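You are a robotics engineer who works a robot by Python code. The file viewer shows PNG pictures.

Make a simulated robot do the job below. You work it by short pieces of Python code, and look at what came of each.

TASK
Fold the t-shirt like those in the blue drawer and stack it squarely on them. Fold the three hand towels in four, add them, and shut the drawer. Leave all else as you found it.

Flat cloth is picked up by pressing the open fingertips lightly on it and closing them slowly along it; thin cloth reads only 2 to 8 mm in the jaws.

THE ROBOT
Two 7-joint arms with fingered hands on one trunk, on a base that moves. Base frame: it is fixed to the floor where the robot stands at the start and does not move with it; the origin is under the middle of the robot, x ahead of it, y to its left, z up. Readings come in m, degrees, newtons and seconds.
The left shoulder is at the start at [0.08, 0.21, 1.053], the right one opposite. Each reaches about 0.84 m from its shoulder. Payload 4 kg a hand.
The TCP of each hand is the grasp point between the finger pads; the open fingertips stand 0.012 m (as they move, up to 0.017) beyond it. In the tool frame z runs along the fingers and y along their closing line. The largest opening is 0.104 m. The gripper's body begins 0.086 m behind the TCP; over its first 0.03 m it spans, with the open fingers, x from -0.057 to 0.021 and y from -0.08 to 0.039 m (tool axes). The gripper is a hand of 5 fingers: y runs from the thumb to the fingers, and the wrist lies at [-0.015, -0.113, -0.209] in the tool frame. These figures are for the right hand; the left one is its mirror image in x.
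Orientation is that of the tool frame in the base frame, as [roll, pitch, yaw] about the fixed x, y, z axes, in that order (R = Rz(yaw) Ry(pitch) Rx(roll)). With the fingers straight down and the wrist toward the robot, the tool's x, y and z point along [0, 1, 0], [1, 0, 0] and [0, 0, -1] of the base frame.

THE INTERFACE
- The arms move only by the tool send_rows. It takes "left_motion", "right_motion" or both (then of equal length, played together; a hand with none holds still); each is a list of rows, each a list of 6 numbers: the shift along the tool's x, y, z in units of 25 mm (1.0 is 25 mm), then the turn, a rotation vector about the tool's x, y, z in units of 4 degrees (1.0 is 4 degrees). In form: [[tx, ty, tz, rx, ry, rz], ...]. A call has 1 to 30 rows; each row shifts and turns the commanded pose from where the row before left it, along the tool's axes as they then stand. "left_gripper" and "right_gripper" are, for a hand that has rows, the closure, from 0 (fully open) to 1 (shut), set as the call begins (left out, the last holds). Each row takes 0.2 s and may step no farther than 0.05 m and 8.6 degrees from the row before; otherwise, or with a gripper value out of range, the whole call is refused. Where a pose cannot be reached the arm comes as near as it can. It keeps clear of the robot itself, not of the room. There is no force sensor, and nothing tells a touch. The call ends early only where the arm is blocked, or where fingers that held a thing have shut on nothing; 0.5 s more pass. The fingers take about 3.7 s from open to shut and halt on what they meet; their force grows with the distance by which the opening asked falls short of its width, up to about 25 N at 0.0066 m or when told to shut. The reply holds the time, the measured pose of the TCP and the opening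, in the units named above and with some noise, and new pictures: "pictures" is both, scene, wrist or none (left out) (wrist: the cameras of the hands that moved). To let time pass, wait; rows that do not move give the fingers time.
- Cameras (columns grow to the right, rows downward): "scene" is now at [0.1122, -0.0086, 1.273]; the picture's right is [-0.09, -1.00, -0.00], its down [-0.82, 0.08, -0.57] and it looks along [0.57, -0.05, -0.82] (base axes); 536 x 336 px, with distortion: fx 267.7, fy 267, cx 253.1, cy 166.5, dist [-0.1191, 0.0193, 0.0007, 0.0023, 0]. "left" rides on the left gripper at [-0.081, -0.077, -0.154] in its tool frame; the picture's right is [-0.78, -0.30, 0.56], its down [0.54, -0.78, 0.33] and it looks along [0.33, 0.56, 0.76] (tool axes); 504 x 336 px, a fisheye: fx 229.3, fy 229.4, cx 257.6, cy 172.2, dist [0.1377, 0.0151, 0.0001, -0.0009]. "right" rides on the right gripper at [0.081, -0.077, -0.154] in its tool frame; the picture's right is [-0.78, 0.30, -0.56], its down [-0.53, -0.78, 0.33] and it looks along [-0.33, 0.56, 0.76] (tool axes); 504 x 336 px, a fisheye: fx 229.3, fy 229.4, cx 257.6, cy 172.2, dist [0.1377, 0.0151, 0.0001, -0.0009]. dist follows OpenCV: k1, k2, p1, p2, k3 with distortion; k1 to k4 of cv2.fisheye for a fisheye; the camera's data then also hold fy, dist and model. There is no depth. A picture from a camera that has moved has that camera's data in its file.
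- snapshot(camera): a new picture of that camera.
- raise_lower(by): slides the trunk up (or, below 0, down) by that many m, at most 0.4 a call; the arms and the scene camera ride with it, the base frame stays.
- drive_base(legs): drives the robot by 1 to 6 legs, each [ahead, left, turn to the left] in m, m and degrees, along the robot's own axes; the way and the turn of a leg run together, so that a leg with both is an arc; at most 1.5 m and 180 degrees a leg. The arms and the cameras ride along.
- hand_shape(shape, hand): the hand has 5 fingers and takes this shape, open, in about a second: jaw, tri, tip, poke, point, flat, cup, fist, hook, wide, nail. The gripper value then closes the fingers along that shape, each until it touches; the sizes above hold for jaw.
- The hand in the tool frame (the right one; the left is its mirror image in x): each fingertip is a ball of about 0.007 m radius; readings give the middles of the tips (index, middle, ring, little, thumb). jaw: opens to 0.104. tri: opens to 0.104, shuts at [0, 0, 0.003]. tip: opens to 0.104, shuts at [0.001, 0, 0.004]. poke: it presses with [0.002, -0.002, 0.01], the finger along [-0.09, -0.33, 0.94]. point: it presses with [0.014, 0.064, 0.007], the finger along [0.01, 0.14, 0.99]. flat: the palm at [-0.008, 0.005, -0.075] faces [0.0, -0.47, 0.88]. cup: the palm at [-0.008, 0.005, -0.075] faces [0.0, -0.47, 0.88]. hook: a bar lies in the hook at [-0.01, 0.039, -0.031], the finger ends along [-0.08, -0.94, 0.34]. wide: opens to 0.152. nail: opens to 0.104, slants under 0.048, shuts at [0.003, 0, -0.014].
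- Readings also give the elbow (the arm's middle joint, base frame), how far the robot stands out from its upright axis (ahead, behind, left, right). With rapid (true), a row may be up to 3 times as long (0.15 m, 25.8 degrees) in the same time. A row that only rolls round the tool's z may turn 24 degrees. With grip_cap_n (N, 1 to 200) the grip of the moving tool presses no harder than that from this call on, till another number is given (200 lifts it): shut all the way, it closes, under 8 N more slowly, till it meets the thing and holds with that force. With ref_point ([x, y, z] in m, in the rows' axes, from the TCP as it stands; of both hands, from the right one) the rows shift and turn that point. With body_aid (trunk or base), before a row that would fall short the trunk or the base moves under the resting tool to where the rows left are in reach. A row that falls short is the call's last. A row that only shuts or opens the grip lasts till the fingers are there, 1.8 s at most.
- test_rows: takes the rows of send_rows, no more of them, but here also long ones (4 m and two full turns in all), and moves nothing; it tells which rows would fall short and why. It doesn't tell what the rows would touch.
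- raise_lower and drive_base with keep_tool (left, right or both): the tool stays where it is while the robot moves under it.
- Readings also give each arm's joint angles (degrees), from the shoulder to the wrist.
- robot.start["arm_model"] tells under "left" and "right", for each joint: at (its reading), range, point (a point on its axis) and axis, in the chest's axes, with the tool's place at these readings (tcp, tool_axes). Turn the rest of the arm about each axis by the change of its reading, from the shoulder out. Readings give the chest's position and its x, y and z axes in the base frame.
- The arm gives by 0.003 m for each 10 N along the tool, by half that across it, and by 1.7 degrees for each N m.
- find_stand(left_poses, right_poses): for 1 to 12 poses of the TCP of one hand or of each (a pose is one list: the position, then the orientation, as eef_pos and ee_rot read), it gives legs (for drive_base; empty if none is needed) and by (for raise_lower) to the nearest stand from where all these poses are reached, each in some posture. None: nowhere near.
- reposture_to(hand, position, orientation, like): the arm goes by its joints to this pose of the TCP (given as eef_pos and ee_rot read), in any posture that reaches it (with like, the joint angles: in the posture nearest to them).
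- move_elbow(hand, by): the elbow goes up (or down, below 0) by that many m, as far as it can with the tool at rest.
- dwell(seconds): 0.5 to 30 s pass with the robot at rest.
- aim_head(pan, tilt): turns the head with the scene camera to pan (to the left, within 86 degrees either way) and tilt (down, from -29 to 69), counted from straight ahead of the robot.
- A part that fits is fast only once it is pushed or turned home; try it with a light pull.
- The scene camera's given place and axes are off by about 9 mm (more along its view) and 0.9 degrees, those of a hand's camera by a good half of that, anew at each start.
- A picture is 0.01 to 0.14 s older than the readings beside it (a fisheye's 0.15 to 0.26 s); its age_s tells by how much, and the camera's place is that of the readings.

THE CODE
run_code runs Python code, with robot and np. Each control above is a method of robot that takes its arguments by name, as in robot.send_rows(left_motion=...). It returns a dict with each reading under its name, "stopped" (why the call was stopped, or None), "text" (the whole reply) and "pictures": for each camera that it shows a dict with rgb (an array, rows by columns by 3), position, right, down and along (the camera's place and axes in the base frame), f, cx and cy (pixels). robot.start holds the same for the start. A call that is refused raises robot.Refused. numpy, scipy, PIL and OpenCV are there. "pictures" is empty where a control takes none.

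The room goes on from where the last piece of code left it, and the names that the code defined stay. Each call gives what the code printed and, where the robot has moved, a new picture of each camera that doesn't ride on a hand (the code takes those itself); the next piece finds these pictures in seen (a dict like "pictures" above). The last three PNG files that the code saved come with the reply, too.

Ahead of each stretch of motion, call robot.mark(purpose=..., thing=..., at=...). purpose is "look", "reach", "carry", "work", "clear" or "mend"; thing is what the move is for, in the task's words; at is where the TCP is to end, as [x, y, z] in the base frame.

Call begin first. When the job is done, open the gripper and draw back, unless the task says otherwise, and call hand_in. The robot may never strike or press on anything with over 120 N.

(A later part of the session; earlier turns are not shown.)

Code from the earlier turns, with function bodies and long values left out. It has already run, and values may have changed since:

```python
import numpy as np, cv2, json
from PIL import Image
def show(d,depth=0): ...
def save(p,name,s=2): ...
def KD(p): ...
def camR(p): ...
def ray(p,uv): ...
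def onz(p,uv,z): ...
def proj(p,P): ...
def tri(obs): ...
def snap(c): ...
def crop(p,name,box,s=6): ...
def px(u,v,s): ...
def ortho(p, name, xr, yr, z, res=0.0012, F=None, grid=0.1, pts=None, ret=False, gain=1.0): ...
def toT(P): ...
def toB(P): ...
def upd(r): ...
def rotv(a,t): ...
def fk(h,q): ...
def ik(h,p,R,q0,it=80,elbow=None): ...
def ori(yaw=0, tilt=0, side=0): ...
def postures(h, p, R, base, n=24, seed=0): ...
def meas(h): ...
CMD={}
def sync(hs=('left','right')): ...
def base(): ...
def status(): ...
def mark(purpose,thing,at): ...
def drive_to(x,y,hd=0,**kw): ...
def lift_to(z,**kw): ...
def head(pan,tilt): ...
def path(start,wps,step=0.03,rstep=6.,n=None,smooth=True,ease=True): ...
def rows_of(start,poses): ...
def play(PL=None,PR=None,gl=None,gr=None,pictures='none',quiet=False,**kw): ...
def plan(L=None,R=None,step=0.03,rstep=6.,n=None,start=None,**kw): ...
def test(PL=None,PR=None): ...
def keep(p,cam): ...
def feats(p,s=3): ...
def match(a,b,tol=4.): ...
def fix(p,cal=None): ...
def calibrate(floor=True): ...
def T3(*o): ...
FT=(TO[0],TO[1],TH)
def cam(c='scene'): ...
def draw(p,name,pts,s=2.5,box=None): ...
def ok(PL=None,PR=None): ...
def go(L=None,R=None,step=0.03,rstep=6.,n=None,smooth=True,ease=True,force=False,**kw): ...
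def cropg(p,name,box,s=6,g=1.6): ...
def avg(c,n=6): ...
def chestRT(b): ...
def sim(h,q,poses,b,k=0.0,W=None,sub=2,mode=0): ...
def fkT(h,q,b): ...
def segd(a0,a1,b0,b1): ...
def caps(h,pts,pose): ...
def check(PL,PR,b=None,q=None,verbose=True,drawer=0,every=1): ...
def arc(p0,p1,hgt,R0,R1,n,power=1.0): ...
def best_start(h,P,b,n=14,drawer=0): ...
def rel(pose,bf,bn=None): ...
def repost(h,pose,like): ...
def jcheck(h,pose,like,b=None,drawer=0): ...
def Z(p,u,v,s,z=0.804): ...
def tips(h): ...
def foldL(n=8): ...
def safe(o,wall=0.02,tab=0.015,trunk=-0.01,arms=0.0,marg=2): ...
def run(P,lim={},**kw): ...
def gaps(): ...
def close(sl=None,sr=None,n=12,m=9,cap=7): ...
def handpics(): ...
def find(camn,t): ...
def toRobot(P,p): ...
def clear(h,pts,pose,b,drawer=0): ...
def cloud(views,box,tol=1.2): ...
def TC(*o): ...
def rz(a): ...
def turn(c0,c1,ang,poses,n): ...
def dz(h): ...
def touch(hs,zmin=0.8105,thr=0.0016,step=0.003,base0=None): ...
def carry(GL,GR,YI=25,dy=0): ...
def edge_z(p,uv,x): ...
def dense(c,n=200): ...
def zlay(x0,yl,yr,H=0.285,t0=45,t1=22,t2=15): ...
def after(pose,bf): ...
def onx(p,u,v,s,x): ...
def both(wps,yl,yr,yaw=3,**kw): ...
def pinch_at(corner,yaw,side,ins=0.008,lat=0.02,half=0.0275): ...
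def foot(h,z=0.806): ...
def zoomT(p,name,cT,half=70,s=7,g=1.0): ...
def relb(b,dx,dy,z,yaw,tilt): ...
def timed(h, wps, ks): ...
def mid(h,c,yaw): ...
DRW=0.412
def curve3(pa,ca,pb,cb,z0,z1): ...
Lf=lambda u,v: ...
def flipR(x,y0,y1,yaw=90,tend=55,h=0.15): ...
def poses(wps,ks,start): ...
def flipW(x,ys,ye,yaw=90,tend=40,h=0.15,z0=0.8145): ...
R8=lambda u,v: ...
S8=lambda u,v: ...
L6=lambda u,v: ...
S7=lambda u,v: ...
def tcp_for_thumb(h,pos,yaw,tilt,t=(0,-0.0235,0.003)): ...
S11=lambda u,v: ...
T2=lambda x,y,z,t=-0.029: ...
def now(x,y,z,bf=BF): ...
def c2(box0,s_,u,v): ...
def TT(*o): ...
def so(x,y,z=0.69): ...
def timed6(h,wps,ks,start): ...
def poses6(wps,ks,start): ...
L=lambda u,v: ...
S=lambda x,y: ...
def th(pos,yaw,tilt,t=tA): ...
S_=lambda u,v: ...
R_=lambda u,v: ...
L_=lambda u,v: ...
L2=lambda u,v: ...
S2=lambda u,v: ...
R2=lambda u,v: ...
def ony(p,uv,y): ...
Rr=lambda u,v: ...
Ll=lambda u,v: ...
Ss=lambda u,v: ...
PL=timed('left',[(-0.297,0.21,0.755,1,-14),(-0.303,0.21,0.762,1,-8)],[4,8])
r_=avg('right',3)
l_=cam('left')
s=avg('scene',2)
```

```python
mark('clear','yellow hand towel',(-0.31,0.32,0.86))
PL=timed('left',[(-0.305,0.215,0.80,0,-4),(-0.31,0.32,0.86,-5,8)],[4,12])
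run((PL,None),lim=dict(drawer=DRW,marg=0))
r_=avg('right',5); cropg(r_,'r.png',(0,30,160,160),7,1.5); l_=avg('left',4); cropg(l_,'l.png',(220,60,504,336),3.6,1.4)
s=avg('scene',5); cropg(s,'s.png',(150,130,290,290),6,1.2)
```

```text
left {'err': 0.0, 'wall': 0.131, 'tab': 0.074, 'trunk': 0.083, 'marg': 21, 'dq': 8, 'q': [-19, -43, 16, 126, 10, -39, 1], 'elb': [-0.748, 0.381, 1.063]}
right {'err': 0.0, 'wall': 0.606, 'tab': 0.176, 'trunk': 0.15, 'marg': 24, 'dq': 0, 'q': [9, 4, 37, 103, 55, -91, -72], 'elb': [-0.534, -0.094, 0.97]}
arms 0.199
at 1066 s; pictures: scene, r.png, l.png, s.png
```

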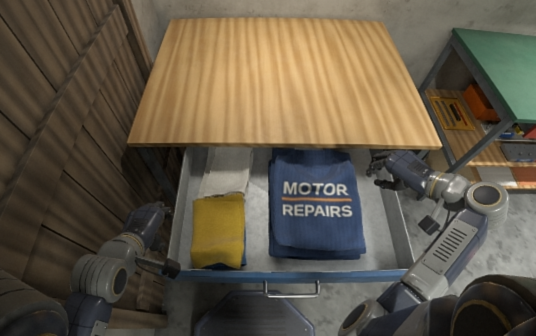

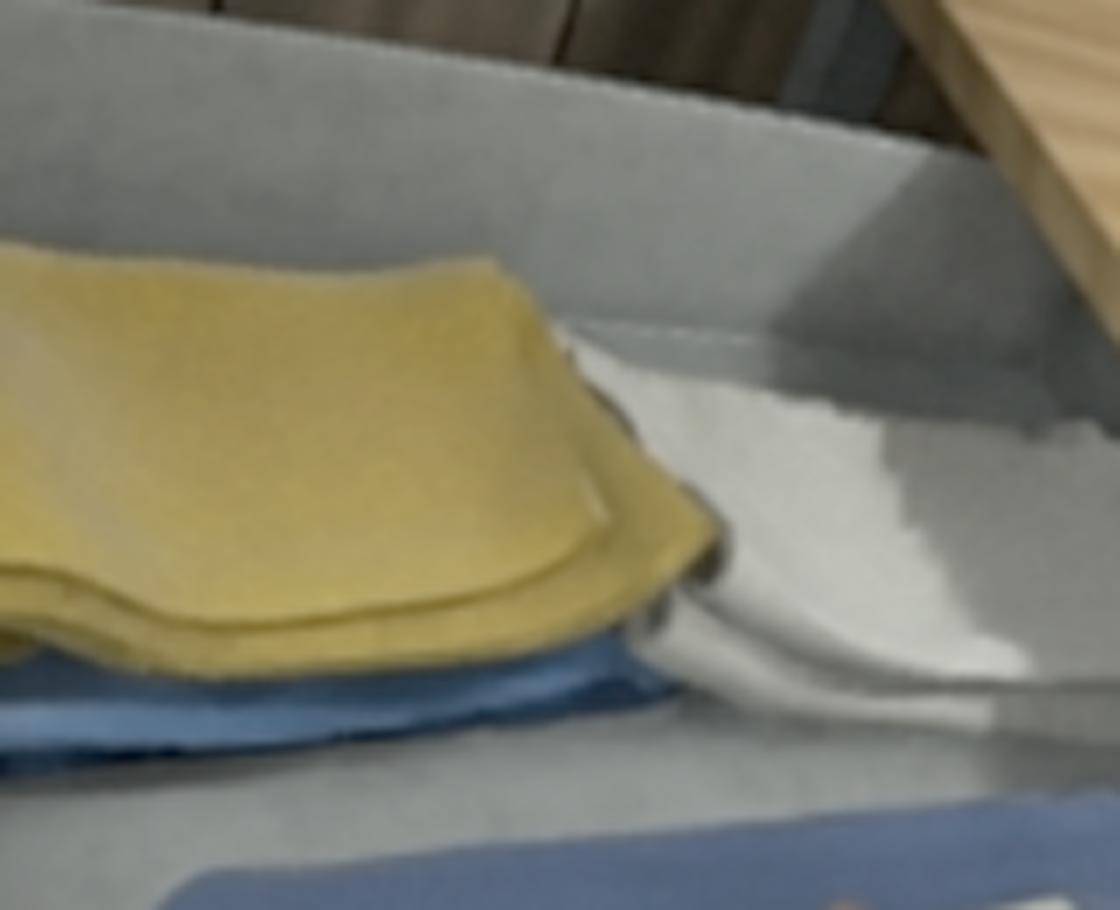

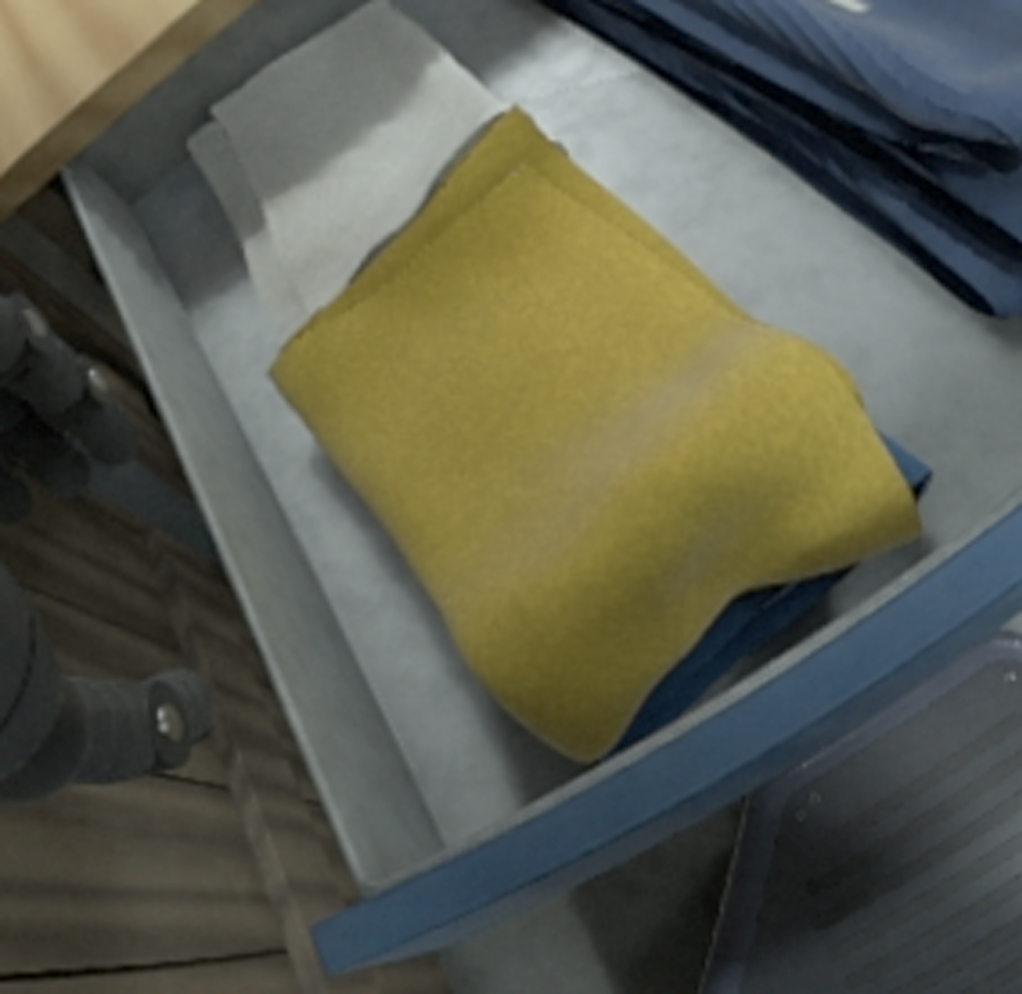

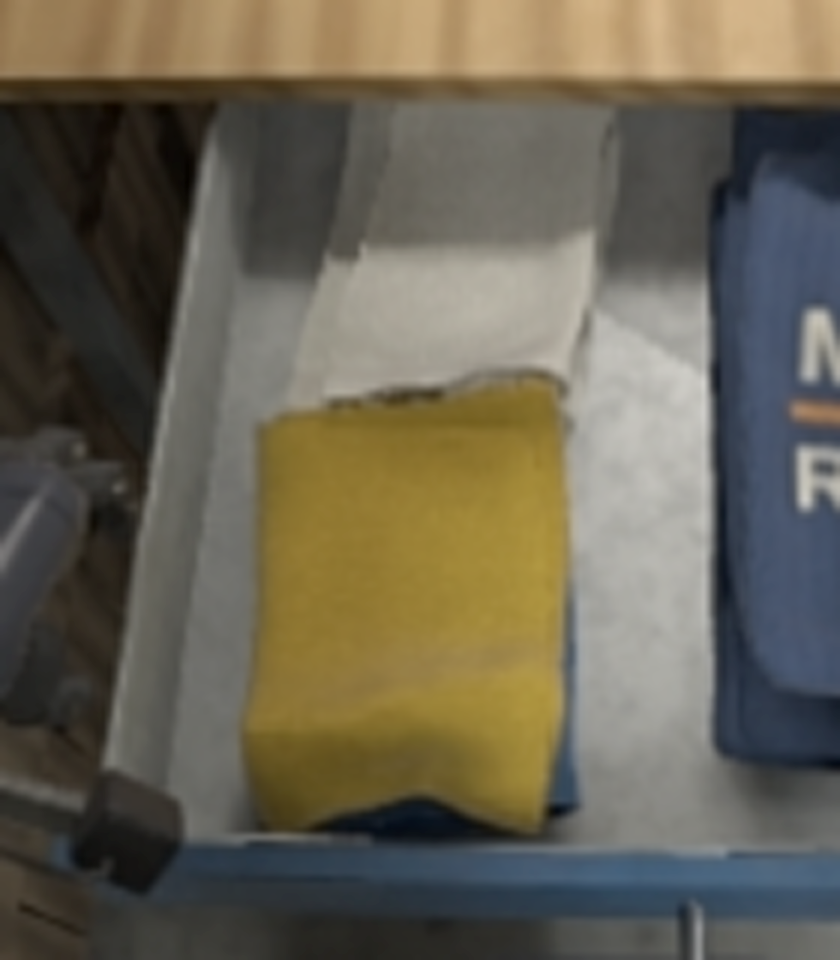

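```python
Rr=lambda u,v:(r_,c2((0,30),7,u,v)); Ll=lambda u,v:(l_,c2((220,60),3.6,u,v)); Ss=lambda u,v:(s,c2((150,130),6,u,v))
print('far right',TT(Rr(720,528),Ll(515,106)),TT(Rr(720,528),Ss(555,382)))
print('far right top',TT(Rr(605,520),Ll(525,165)))
print('far left',TT(Rr(492,262),Ll(272,372)),TT(Ss(258,425),Ll(272,372)))
print('near right',TT(Ss(540,833),Ll(918,535)))
print('notch',TT(Ss(420,797),Ll(735,595)))
print('near left',TT(Ss(268,828),Ll(590,762)))
print('hump left',TT(Ss(243,735),Ll(450,630)),TT(Ss(243,735),Ll(470,665)))
print('hump right',TT(Ss(555,680),Ll(820,345)),TT(Rr(20,565),Ll(820,345)),TT(Rr(20,565),Ll(790,335)))
# project lines of constant height at x=-0.30 in the three pictures
def ov(p,box,sc,name,g=1.4):
    im=cv2.resize(p['rgb'][box[1]:box[3],box[0]:box[2]],None,fx=sc,fy=sc,interpolation=cv2.INTER_CUBIC); im=(255*(im/255.)**(1/g)).astype(np.uint8).copy()
    for y in (0.285,0.135):
        for z,c in((0.72,(0,255,0)),(0.745,(0,255,255)),(0.77,(255,0,0))):
            P=np.array([toB([x,y,z]) for x in np.linspace(-0.38,-0.12,27)]); uv=(proj(p,P)-box[:2]+.5)*sc-.5
            cv2.polylines(im,[uv.round().astype(np.int32)],False,c,1,cv2.LINE_AA)
    Image.fromarray(im).save(name)
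ov(r_,(0,30,160,160),7,'r.png'); ov(l_,(220,60,504,336),3.6,'l.png')
```

```text
far right (array([-0.154,  0.142,  0.749]), array([[-0.7,  0.5],
       [-0.7, -0.7]])) (array([-0.154,  0.142,  0.75 ]), array([[-0.4,  0.1],
       [ 0. , -0.2]]))
far right top (array([-0.177,  0.156,  0.74 ]), array([[-0.2,  0.1],
       [-0.2, -0.2]]))
far left (array([-0.169,  0.294,  0.725]), array([[-0.5,  0.3],
       [-0.6, -0.5]])) (array([-0.166,  0.296,  0.72 ]), array([[ 0.6,  0.2],
       [-1.1,  0.3]]))
near right (array([-0.367,  0.147,  0.711]), array([[-0. ,  0.1],
       [-0.1, -0.1]]))
notch (array([-0.352,  0.202,  0.716]), array([[-0. , -0.1],
       [ 0.2,  0.3]]))
near left (array([-0.375,  0.265,  0.75 ]), array([[-0.1,  0.5],
       [-0.4, -1.2]]))
hump left (array([-0.343,  0.271,  0.8  ]), array([[-0.9, -0.9],
       [ 3.6,  0.6]])) (array([-0.33 ,  0.283,  0.737]), array([[ 0.1,  0.2],
       [-0.5, -0.2]]))
hump right (array([-0.308,  0.138,  0.744]), array([[ 0.3,  1.5],
       [-3.1, -2.2]])) (array([-0.312,  0.138,  0.745]), array([[-0.9,  0.3],
       [-0.9, -0.8]])) (array([-0.307,  0.142,  0.744]), array([[ 2. , -0.9],
       [ 2.2,  1.8]]))
at 1066 s; pictures: r.png, l.png
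```

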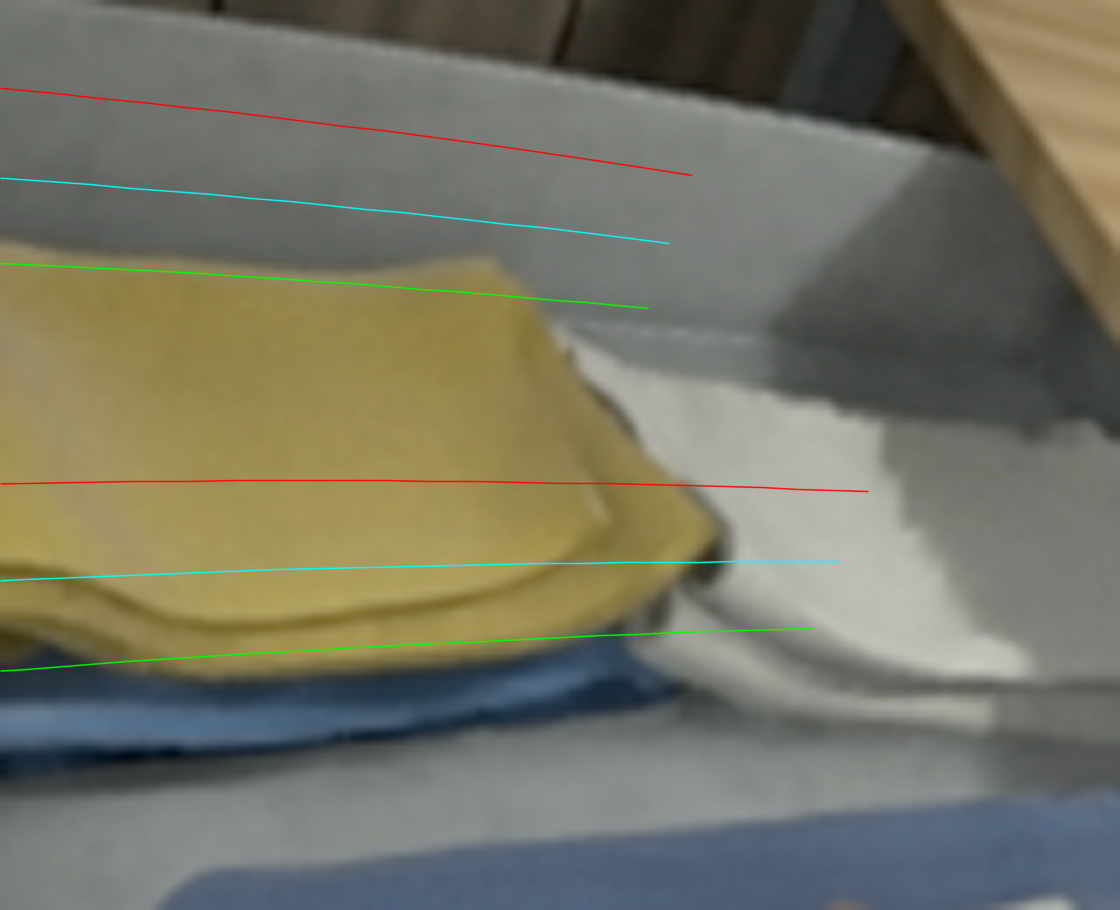

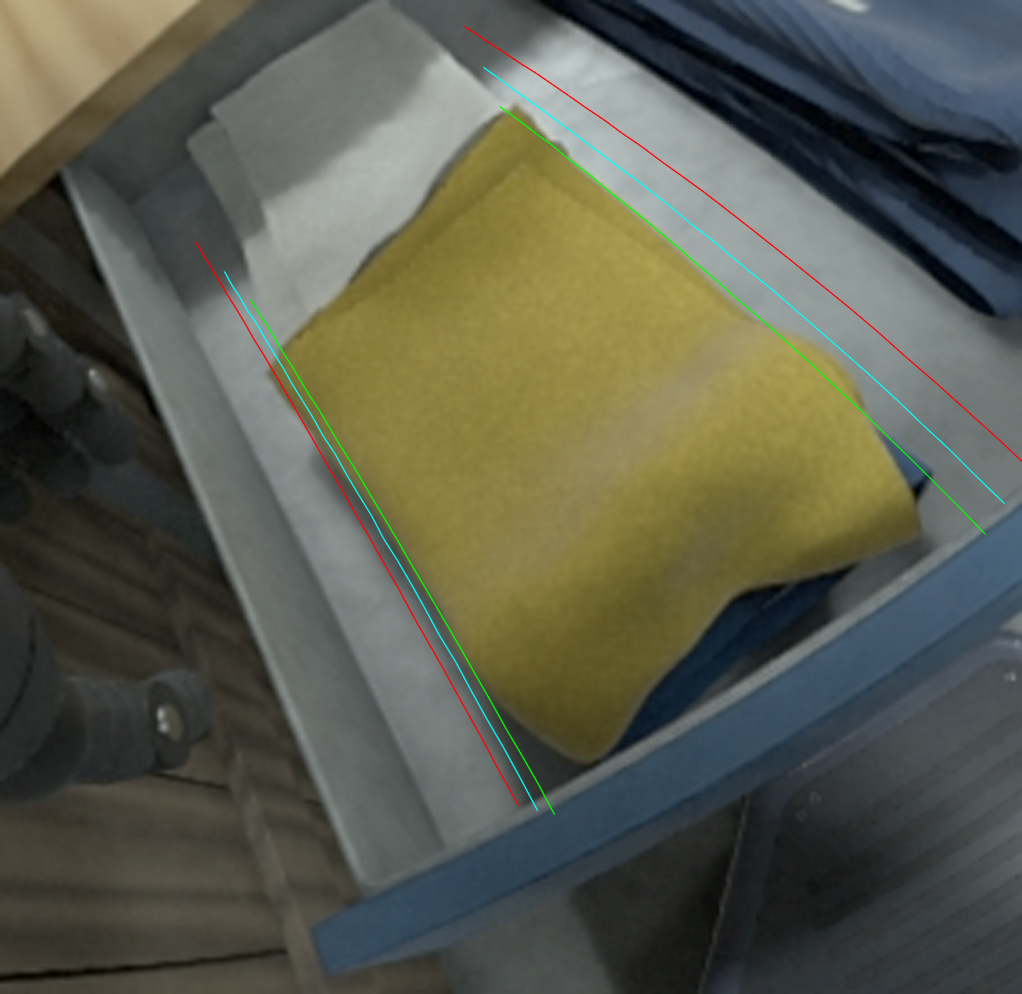

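```python
b0=base(); status()
for bx,ch in((-0.70,1.27),(-0.74,1.27),(-0.74,1.25)):
    b=np.array([bx,0.11,0,ch]); d=b-b0
    st=(-0.31+d[0],0.32+d[1],0.86+d[3],-5,8)
    for yy,yaw,tilt in((0.14,-32,33),(0.16,-25,35),(0.16,-15,38),(0.2,-20,33)):
        P=poses([(-0.455,0.27,0.83,-15,18),(-0.46,yy+0.03,0.76,yaw+4,tilt-4),(-0.448,yy,0.722,yaw,tilt)],[5,11,16],st)
        o=check(P,None,b=b,drawer=DRW,verbose=False); v=o['left']
        print(bx,ch,yy,yaw,tilt,{k:np.round(v[k],3).tolist() for k in('err','wall','tab','trunk','marg','dq')},np.round(v['q']).tolist(),v['elb'].round(2),round(o['arms'],3))
```

```text
t 1066.1 base [-0.62   0.105 -0.5    1.269] stands [0.47, 0.27, 0.33, 0.47]
left [-0.3099  0.3198  0.8604] z [ 0.14 -0.01 -0.99] y [ 0.99 -0.08  0.14] w 0.0527 err [ 0.0001 -0.0002  0.0004] q [-18, -44, 16, 126, 10, -38, 1] elb [-0.75  0.38  1.07]
right [-0.1932 -0.1854  0.9205] z [ 0.31  0.21 -0.93] y [0.76 0.53 0.37] w 0.0119 err [0.0001 0.0002 0.0001] q [9, 4, 37, 103, 55, -92, -72] elb [-0.53 -0.09  0.97]
-0.7 1.27 0.14 -32 33 {'err': 0.0, 'wall': 0.112, 'tab': 0.037, 'trunk': 0.077, 'marg': 7.487, 'dq': 8.203} [-21.0, -36.0, -11.0, 79.0, 1.0, 26.0, -7.0] [-0.8   0.39  1.04] 0.196
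-0.7 1.27 0.16 -25 35 {'err': 0.0, 'wall': 0.114, 'tab': 0.044, 'trunk': 0.078, 'marg': 7.488, 'dq': 8.06} [-13.0, -38.0, -12.0, 77.0, 1.0, 32.0, -9.0] [-0.81  0.37  1.04] 0.199
-0.7 1.27 0.16 -15 38 {'err': 0.0, 'wall': 0.106, 'tab': 0.053, 'trunk': 0.043, 'marg': 7.492, 'dq': 7.94} [2.0, -39.0, -19.0, 72.0, 2.0, 41.0, -13.0] [-0.83  0.32  1.05] 0.178
-0.7 1.27 0.2 -20 33 {'err': 0.0, 'wall': 0.111, 'tab': 0.046, 'trunk': 0.079, 'marg': 7.489, 'dq': 8.121} [-13.0, -41.0, -8.0, 79.0, 2.0, 31.0, -7.0] [-0.83  0.37  1.05] 0.219
-0.74 1.27 0.14 -32 33 {'err': 0.0, 'wall': 0.108, 'tab': 0.037, 'trunk': 0.088, 'marg': 15.637, 'dq': 5.984} [-26.0, -30.0, -7.0, 78.0, 3.0, 22.0, -6.0] [-0.81  0.4   1.02] 0.197
-0.74 1.27 0.16 -25 35 {'err': 0.0, 'wall': 0.111, 'tab': 0.044, 'trunk': 0.09, 'marg': 15.644, 'dq': 5.851} [-16.0, -32.0, -10.0, 76.0, 2.0, 27.0, -7.0] [-0.83  0.37  1.03] 0.2
-0.74 1.27 0.16 -15 38 {'err': 0.0, 'wall': 0.105, 'tab': 0.053, 'trunk': 0.05, 'marg': 15.666, 'dq': 7.386} [3.0, -34.0, -19.0, 72.0, 2.0, 36.0, -12.0] [-0.85  0.32  1.03] 0.179
-0.74 1.27 0.2 -20 33 {'err': 0.0, 'wall': 0.109, 'tab': 0.046, 'trunk': 0.09, 'marg': 15.645, 'dq': 5.925} [-16.0, -35.0, -6.0, 79.0, 3.0, 26.0, -6.0] [-0.84  0.37  1.04] 0.221
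-0.74 1.25 0.14 -32 33 {'err': 0.0, 'wall': 0.107, 'tab': 0.037, 'trunk': 0.084, 'marg': 14.179, 'dq': 5.411} [-26.0, -33.0, -7.0, 84.0, 3.0, 19.0, -6.0] [-0.82  0.4   1.01] 0.189
-0.74 1.25 0.16 -25 35 {'err': 0.0, 'wall': 0.111, 'tab': 0.044, 'trunk': 0.085, 'marg': 14.188, 'dq': 5.782} [-16.0, -35.0, -10.0, 82.0, 2.0, 24.0, -7.0] [-0.84  0.38  1.02] 0.192
-0.74 1.25 0.16 -15 38 {'err': 0.0, 'wall': 0.105, 'tab': 0.053, 'trunk': 0.046, 'marg': 14.213, 'dq': 7.54} [3.0, -37.0, -19.0, 78.0, 0.0, 33.0, -12.0] [-0.86  0.32  1.02] 0.169
-0.74 1.25 0.2 -20 33 {'err': 0.0, 'wall': 0.108, 'tab': 0.046, 'trunk': 0.086, 'marg': 14.093, 'dq': 5.455} [-16.0, -38.0, -6.0, 85.0, 3.0, 23.0, -6.0] [-0.85  0.38  1.03] 0.214
at 1066 s; pictures: none, as the robot has not moved
```

```python
mark('reach','blue drawer',(-0.448,0.16,0.722))
drive_to(-0.74,0.11,0); status()
s=avg('scene',5); save(s,'s.png',2)
r_=avg('right',5); cropg(r_,'r.png',(0,40,200,170),5.5,1.5); l_=avg('left',4); cropg(l_,'l.png',(220,20,504,280),3.6,1.4)
```

```text
t 1067.9 base [-0.733  0.109  0.2    1.269] stands [0.47, 0.27, 0.33, 0.47]
left [-0.4306  0.3269  0.8602] z [ 0.14 -0.01 -0.99] y [ 0.99 -0.08  0.14] w 0.0527 err [0. 0. 0.] q [-18, -44, 16, 126, 10, -38, 1] elb [-0.87  0.38  1.07]
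right [-0.3099 -0.1777  0.9206] z [ 0.31  0.21 -0.93] y [0.76 0.53 0.37] w 0.0119 err [0. 0. 0.] q [9, 4, 37, 103, 55, -92, -72] elb [-0.65 -0.09  0.97]
at 1068 s; pictures: scene, s.png, r.png, l.png
```

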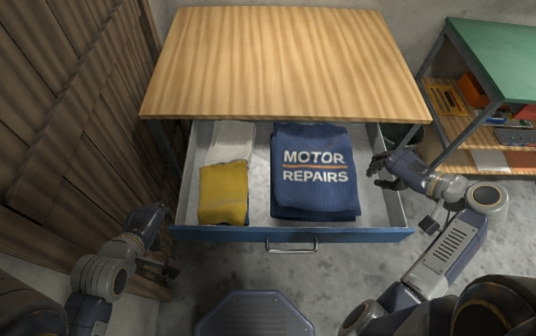

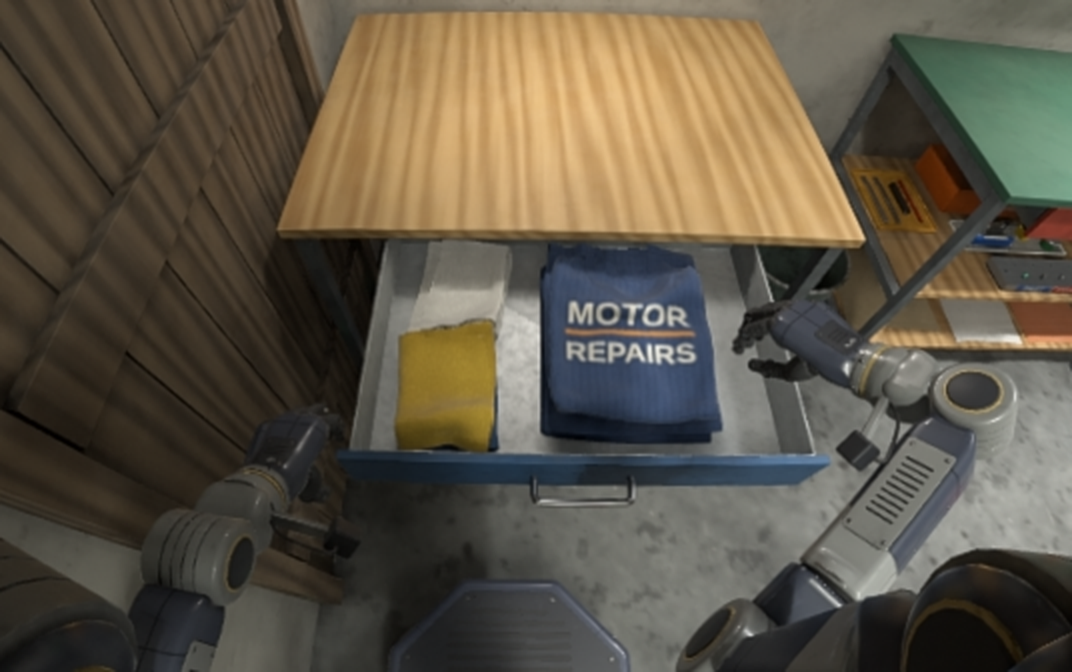

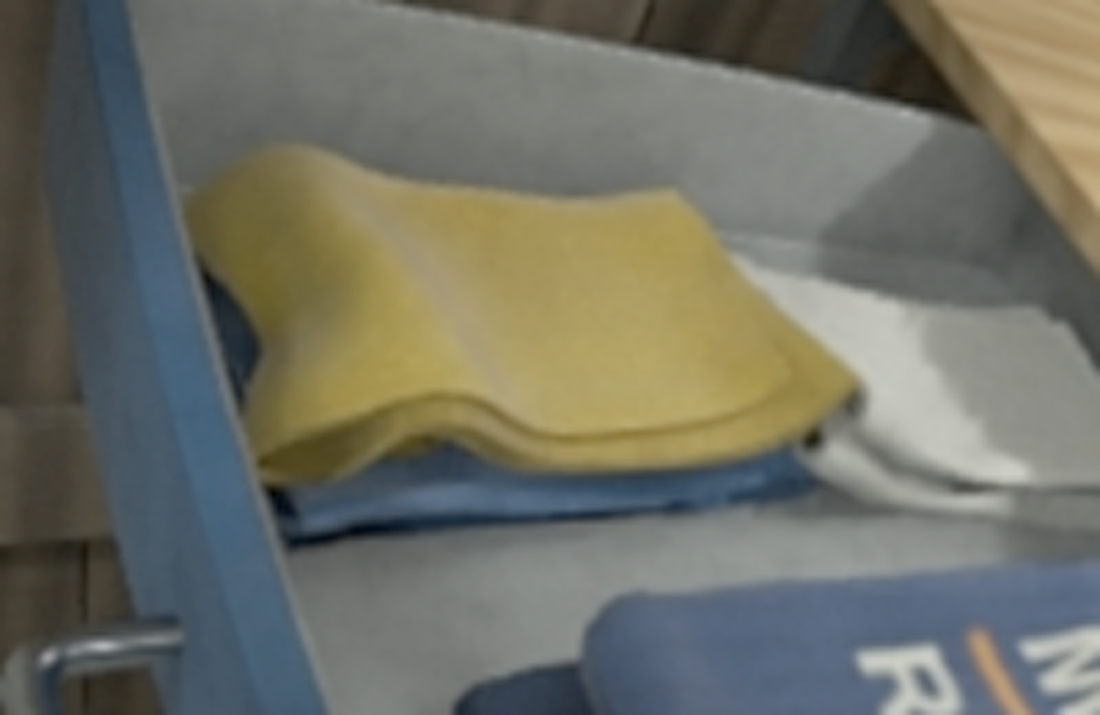

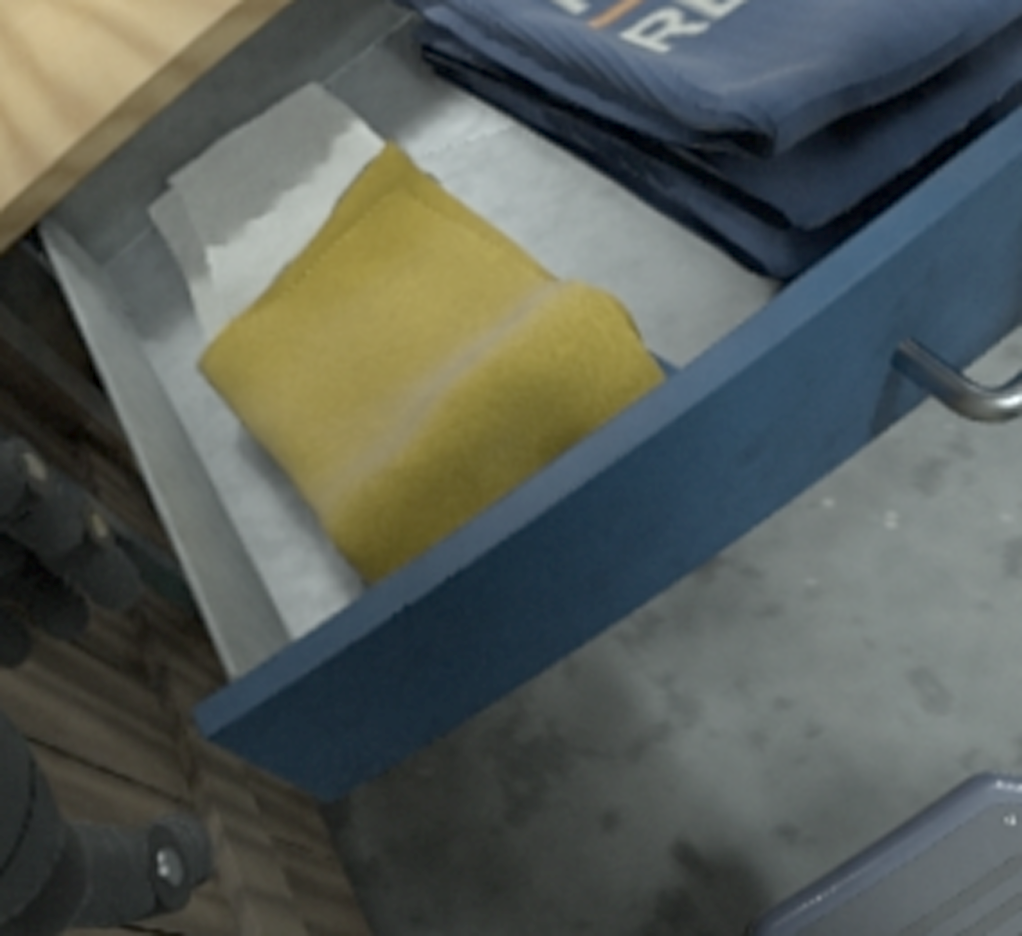

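```python
r_=avg('right',16); cropg(r_,'r.png',(25,90,125,150),12,1.9)
a=r_['rgb'][90:150,25:125].astype(float); a=cv2.resize(a,None,fx=12,fy=12,interpolation=cv2.INTER_LANCZOS4); a=a+1.2*(a-cv2.GaussianBlur(a,(0,0),14)); Image.fromarray(np.clip(a*1.8,0,255).astype(np.uint8)).save('r2.png')
s=avg('scene',10); cropg(s,'s.png',(185,150,265,240),11,1.4)
```

```text
at 1068 s; pictures: r.png, r2.png, s.png
```

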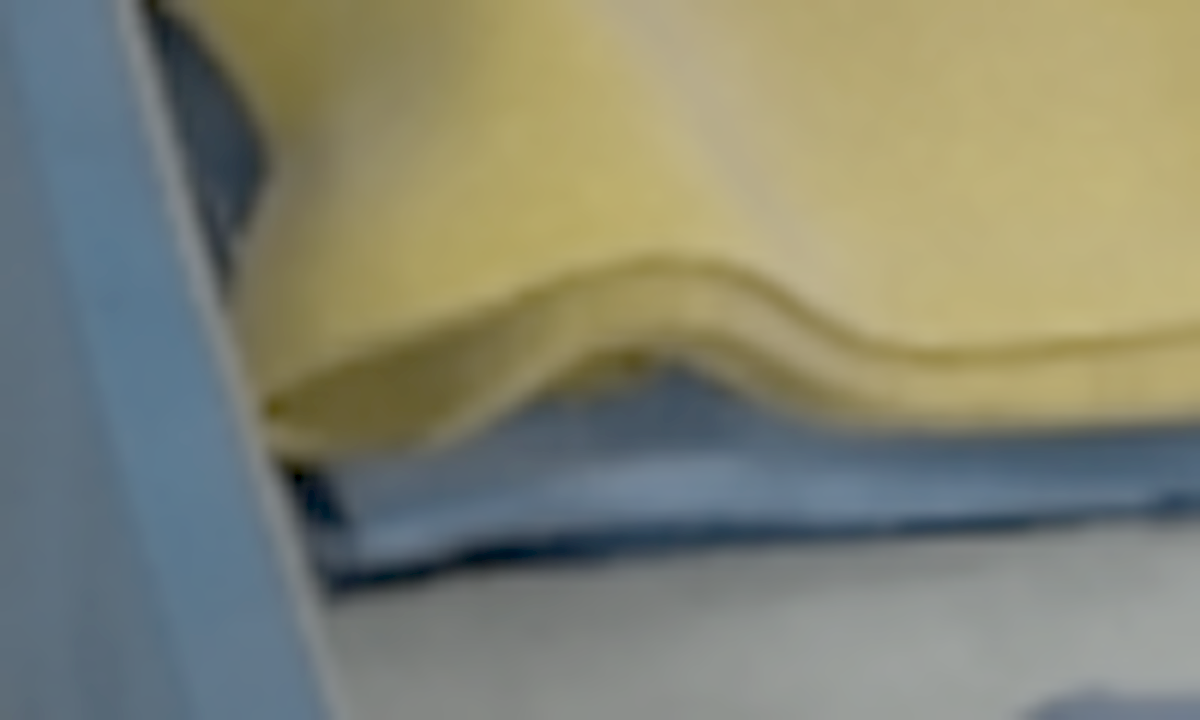

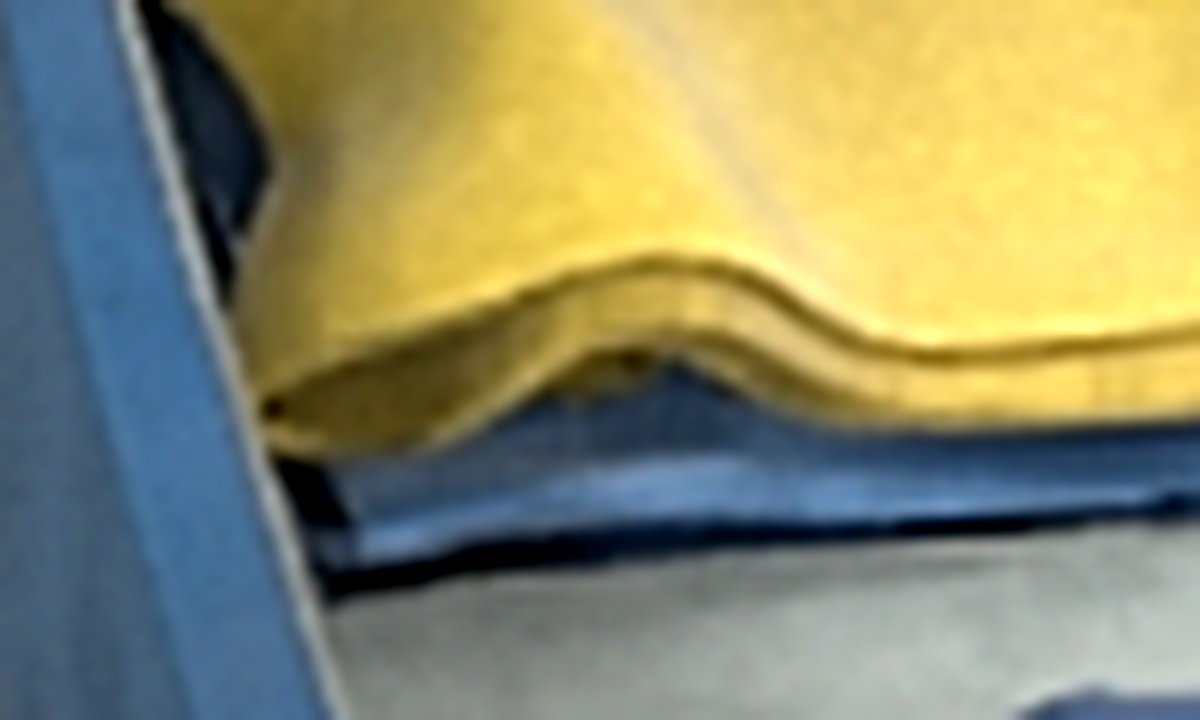

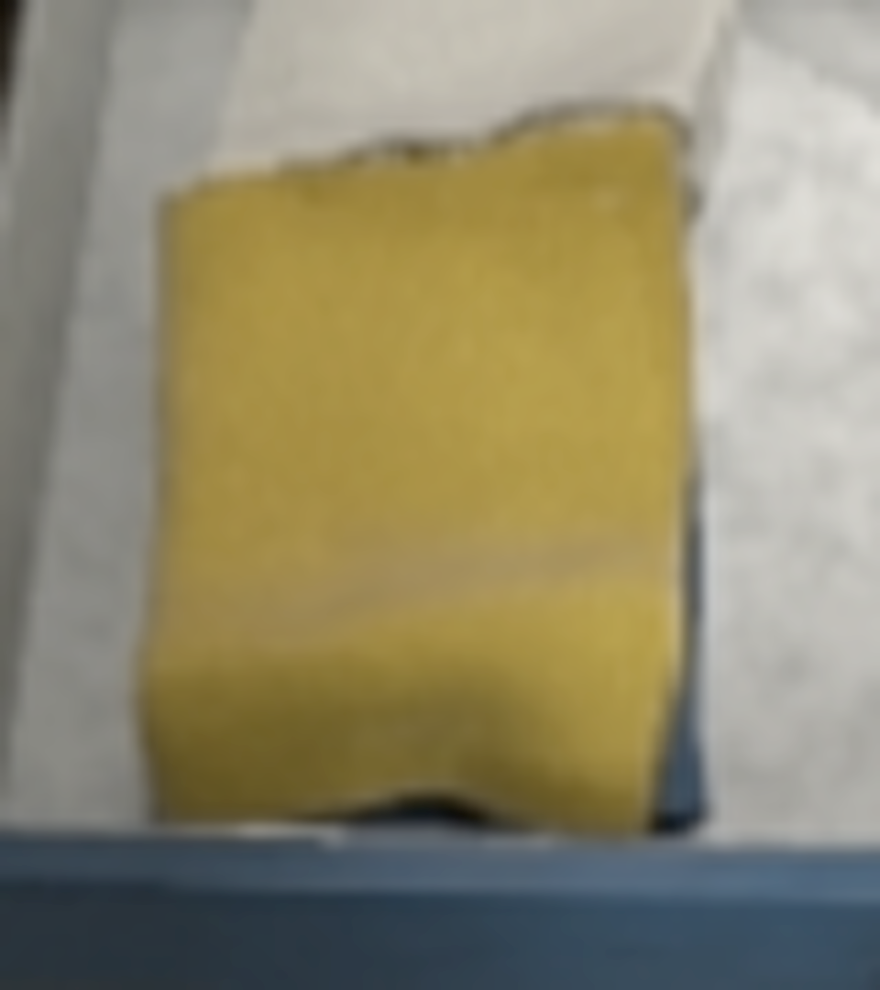

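```python
l_=avg('left',4)
Ll=lambda u,v:(l_,c2((220,20),3.6,u,v)); S2=lambda u,v:(s,px(u,v,2))
print('front top left outer',TT(Ll(206,737),S2(337,458)),'inner',TT(Ll(196,712),S2(338,451)),'bottom',TT(Ll(328,800),S2(349,483)))
print('handle post',TT(Ll(903,355),S2(534,482)))
ortho(s,'o.png',(-0.50,0.05),(-0.36,0.40),0.77,F=FT,res=0.0007,grid=0.05,gain=1.3)
b0=base()
for ch in(1.21,1.19):
    b=b0.copy(); b[3]=ch; p=CMD['left'][0]; st=(p[0],p[1],p[2]+ch-b0[3],-5,8)
    P=poses([(-0.465,0.27,0.79,-15,16),(-0.468,0.19,0.745,-22,29),(-0.450,0.16,0.725,-25,35)],[5,11,16],st)
    P2=poses([(-0.2,0.16,0.722,-20,37),(-0.012,0.16,0.718,-12,40)],[18,34],(-0.450,0.16,0.725,-25,35))
    o=check(P,None,b=b,drawer=DRW); o=check(P2,None,b=b,q={'left':o['left']['q']},drawer=0)
```

```text
front top left outer (array([-0.395,  0.351,  0.771]), array([[-0.,  0.],
       [ 0., -0.]])) inner (array([-0.386,  0.35 ,  0.773]), array([[-0.1,  0.1],
       [ 0.1, -0. ]])) bottom (array([-0.418,  0.339,  0.725]), array([[-2.8,  1.1],
       [ 1.4,  0.2]]))
handle post (array([-0.406,  0.078,  0.72 ]), array([[ 2.7,  1.5],
       [-0.4, -1.2]]))
left {'err': 0.0, 'wall': 0.113, 'tab': 0.047, 'trunk': 0.078, 'marg': 12, 'dq': 5, 'q': [-16, -41, -10, 93, 1, 19, -8], 'elb': [-0.859, 0.38, 0.996]}
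right {'err': 0.0, 'wall': 0.601, 'tab': 0.126, 'trunk': 0.15, 'marg': 24, 'dq': 0, 'q': [9, 4, 37, 103, 55, -91, -72], 'elb': [-0.645, -0.089, 0.91]}
arms 0.179
left {'err': 0.001, 'wall': 0.133, 'tab': 0.032, 'trunk': 0.111, 'marg': 1, 'dq': 19, 'q': [-15, 47, 59, 3, -58, 29, 1], 'elb': [-0.456, 0.25, 0.997]}
right {'err': 0.0, 'wall': 0.601, 'tab': 0.322, 'trunk': 0.15, 'marg': 24, 'dq': 0, 'q': [9, 4, 37, 103, 55, -91, -72], 'elb': [-0.645, -0.089, 0.91]}
arms 0.181
left {'err': 0.0, 'wall': 0.113, 'tab': 0.047, 'trunk': 0.068, 'marg': 10, 'dq': 5, 'q': [-15, -43, -10, 98, 1, 17, -8], 'elb': [-0.867, 0.381, 0.984]}
right {'err': 0.0, 'wall': 0.601, 'tab': 0.107, 'trunk': 0.15, 'marg': 24, 'dq': 0, 'q': [9, 4, 37, 103, 55, -91, -72], 'elb': [-0.645, -0.089, 0.89]}
arms 0.172
left {'err': 0.18, 'wall': 0.131, 'tab': 0.032, 'trunk': 0.11, 'marg': 1, 'dq': 26, 'q': [-106, -4, 89, 74, 37, 7, -32], 'elb': [-0.67, 0.344, 0.891]}
right {'err': 0.0, 'wall': 0.601, 'tab': 0.315, 'trunk': 0.15, 'marg': 24, 'dq': 0, 'q': [9, 4, 37, 103, 55, -91, -72], 'elb': [-0.645, -0.089, 0.89]}
arms 0.174
at 1068 s; pictures: o.png
```

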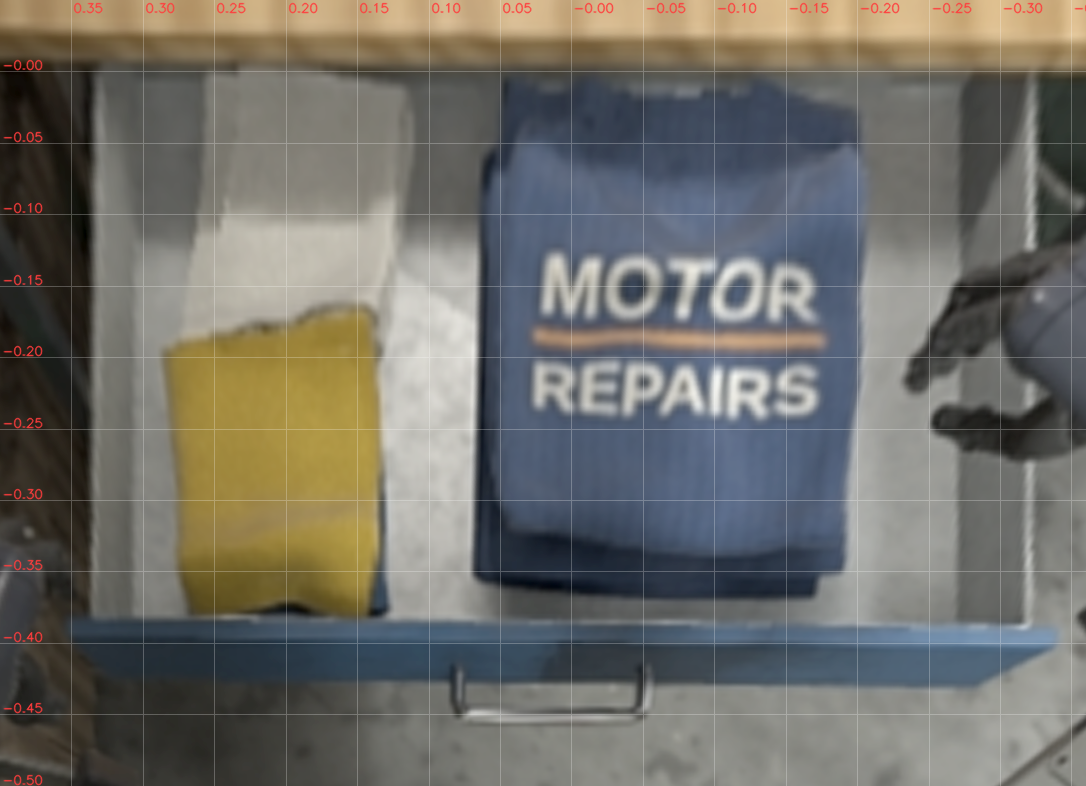

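```python
mark('reach','blue drawer',(-0.44,0.16,0.725))
P=timed('left',[(-0.462,0.275,0.83,-14,16),(-0.466,0.195,0.755,-22,29),(-0.440,0.16,0.725,-25,35)],[5,11,17])
run((P,None),lim=dict(drawer=DRW-0.008,marg=0),gl=1,grip_cap_n=10); status()
r_=cam('right'); save(r_,'r.png',2); l_=cam('left'); save(l_,'l.png',2)
```

```text
left {'err': 0.0, 'wall': 0.116, 'tab': 0.045, 'trunk': 0.084, 'marg': 13, 'dq': 6, 'q': [-16, -33, -10, 78, 2, 27, -7], 'elb': [-0.827, 0.373, 1.027]}
right {'err': 0.0, 'wall': 0.601, 'tab': 0.182, 'trunk': 0.15, 'marg': 24, 'dq': 0, 'q': [9, 4, 37, 103, 55, -91, -72], 'elb': [-0.645, -0.089, 0.969]}
arms 0.205
t 1071.7 base [-0.733  0.109  0.2    1.269] stands [0.47, 0.27, 0.33, 0.47]
left [-0.4394  0.1592  0.7255] z [ 0.52 -0.24 -0.82] y [ 0.74 -0.35  0.57] w 0.0 err [ 0.0006 -0.0008  0.0005] q [-16, -33, -10, 78, 2, 27, -7] elb [-0.83  0.37  1.03]
right [-0.3093 -0.1779  0.9204] z [ 0.31  0.22 -0.93] y [0.76 0.53 0.37] w 0.0119 err [ 0.0006 -0.0001 -0.0002] q [9, 4, 37, 103, 55, -92, -72] elb [-0.64 -0.09  0.97]
at 1072 s; pictures: scene, r.png, l.png
```

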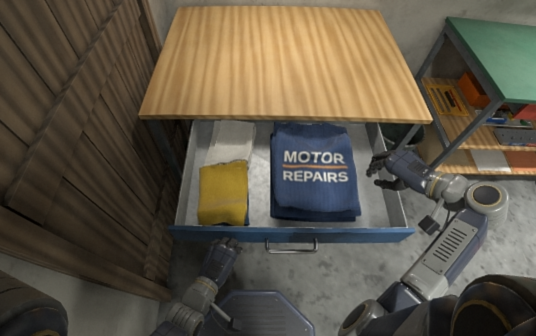

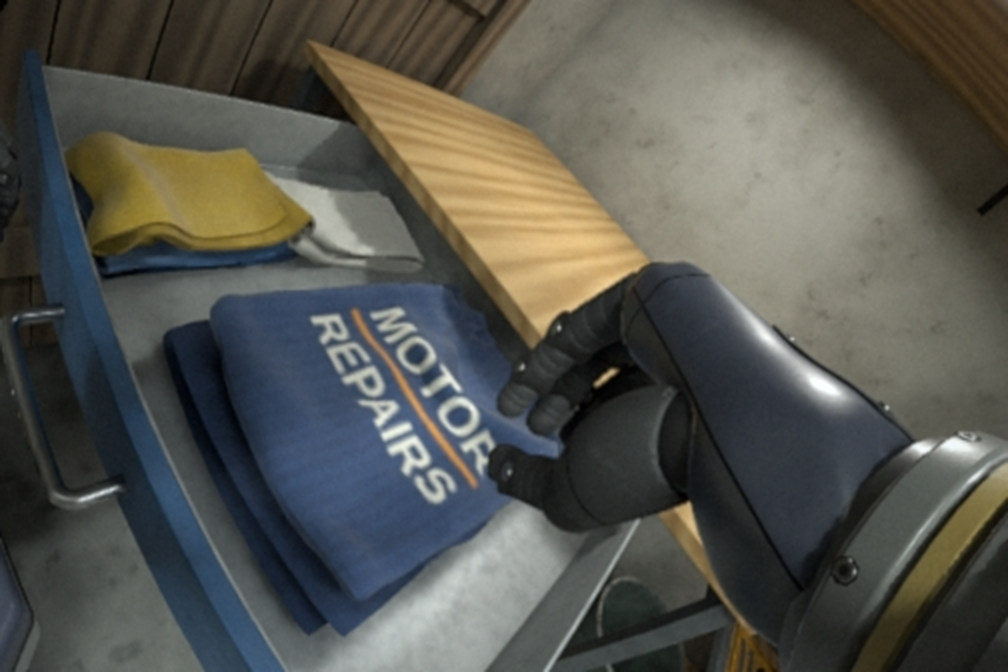

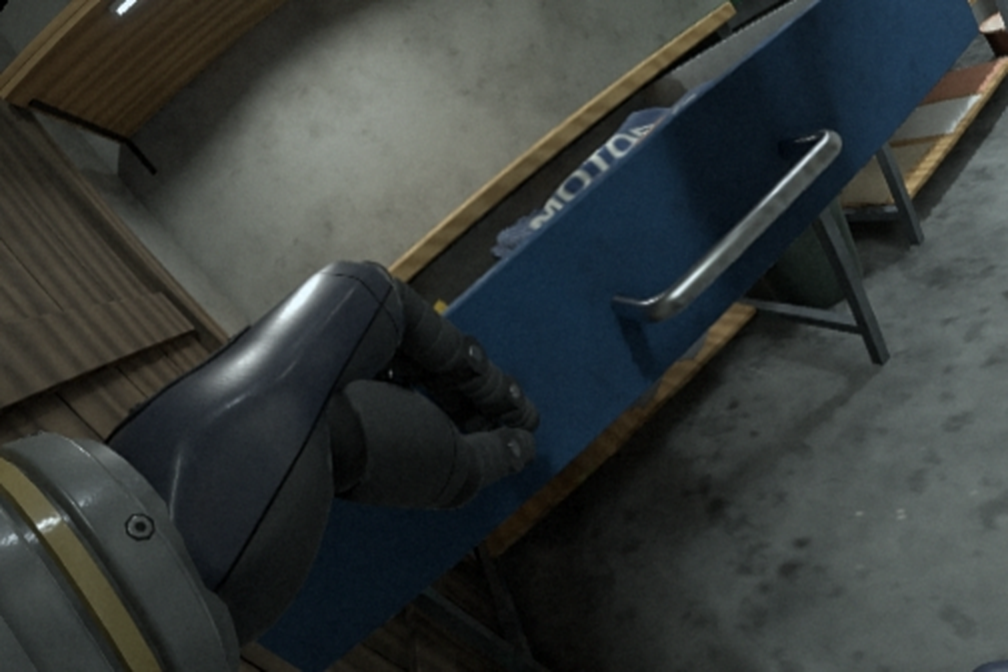

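```python
mark('work','blue drawer',(-0.016,0.16,0.722))
P=timed('left',[(-0.42,0.16,0.725,-25,35),(-0.26,0.16,0.724,-22,36)],[4,18])
run((P,None),lim=dict(drawer=0,marg=0)); status()
s=avg('scene',3); save(s,'s.png',2)
r_=cam('right'); save(r_,'r.png',2); l_=cam('left'); save(l_,'l.png',2)
```

```text
left {'err': 0.0, 'wall': 0.139, 'tab': 0.271, 'trunk': 0.115, 'marg': 34, 'dq': 3, 'q': [-29, -6, 9, 63, -8, 16, 8], 'elb': [-0.701, 0.342, 0.973]}
right {'err': 0.0, 'wall': 0.601, 'tab': 0.347, 'trunk': 0.15, 'marg': 24, 'dq': 0, 'q': [9, 4, 37, 103, 55, -91, -72], 'elb': [-0.645, -0.089, 0.969]}
arms 0.21
t 1076.6 base [-0.733  0.109  0.2    1.269] stands [0.5, 0.27, 0.3, 0.47]
left [-0.2644  0.1593  0.724 ] z [ 0.54 -0.22 -0.81] y [ 0.75 -0.31  0.59] w 0.0 err [-0.0044 -0.0007  0.    ] q [-29, -7, 9, 64, -8, 16, 8] elb [-0.7   0.34  0.97]
right [-0.3103 -0.1784  0.9207] z [ 0.31  0.22 -0.93] y [0.76 0.53 0.38] w 0.0119 err [-0.0004 -0.0006  0.0001] q [9, 4, 37, 103, 55, -92, -72] elb [-0.65 -0.09  0.97]
at 1078 s; pictures: scene, s.png, r.png, l.png
```

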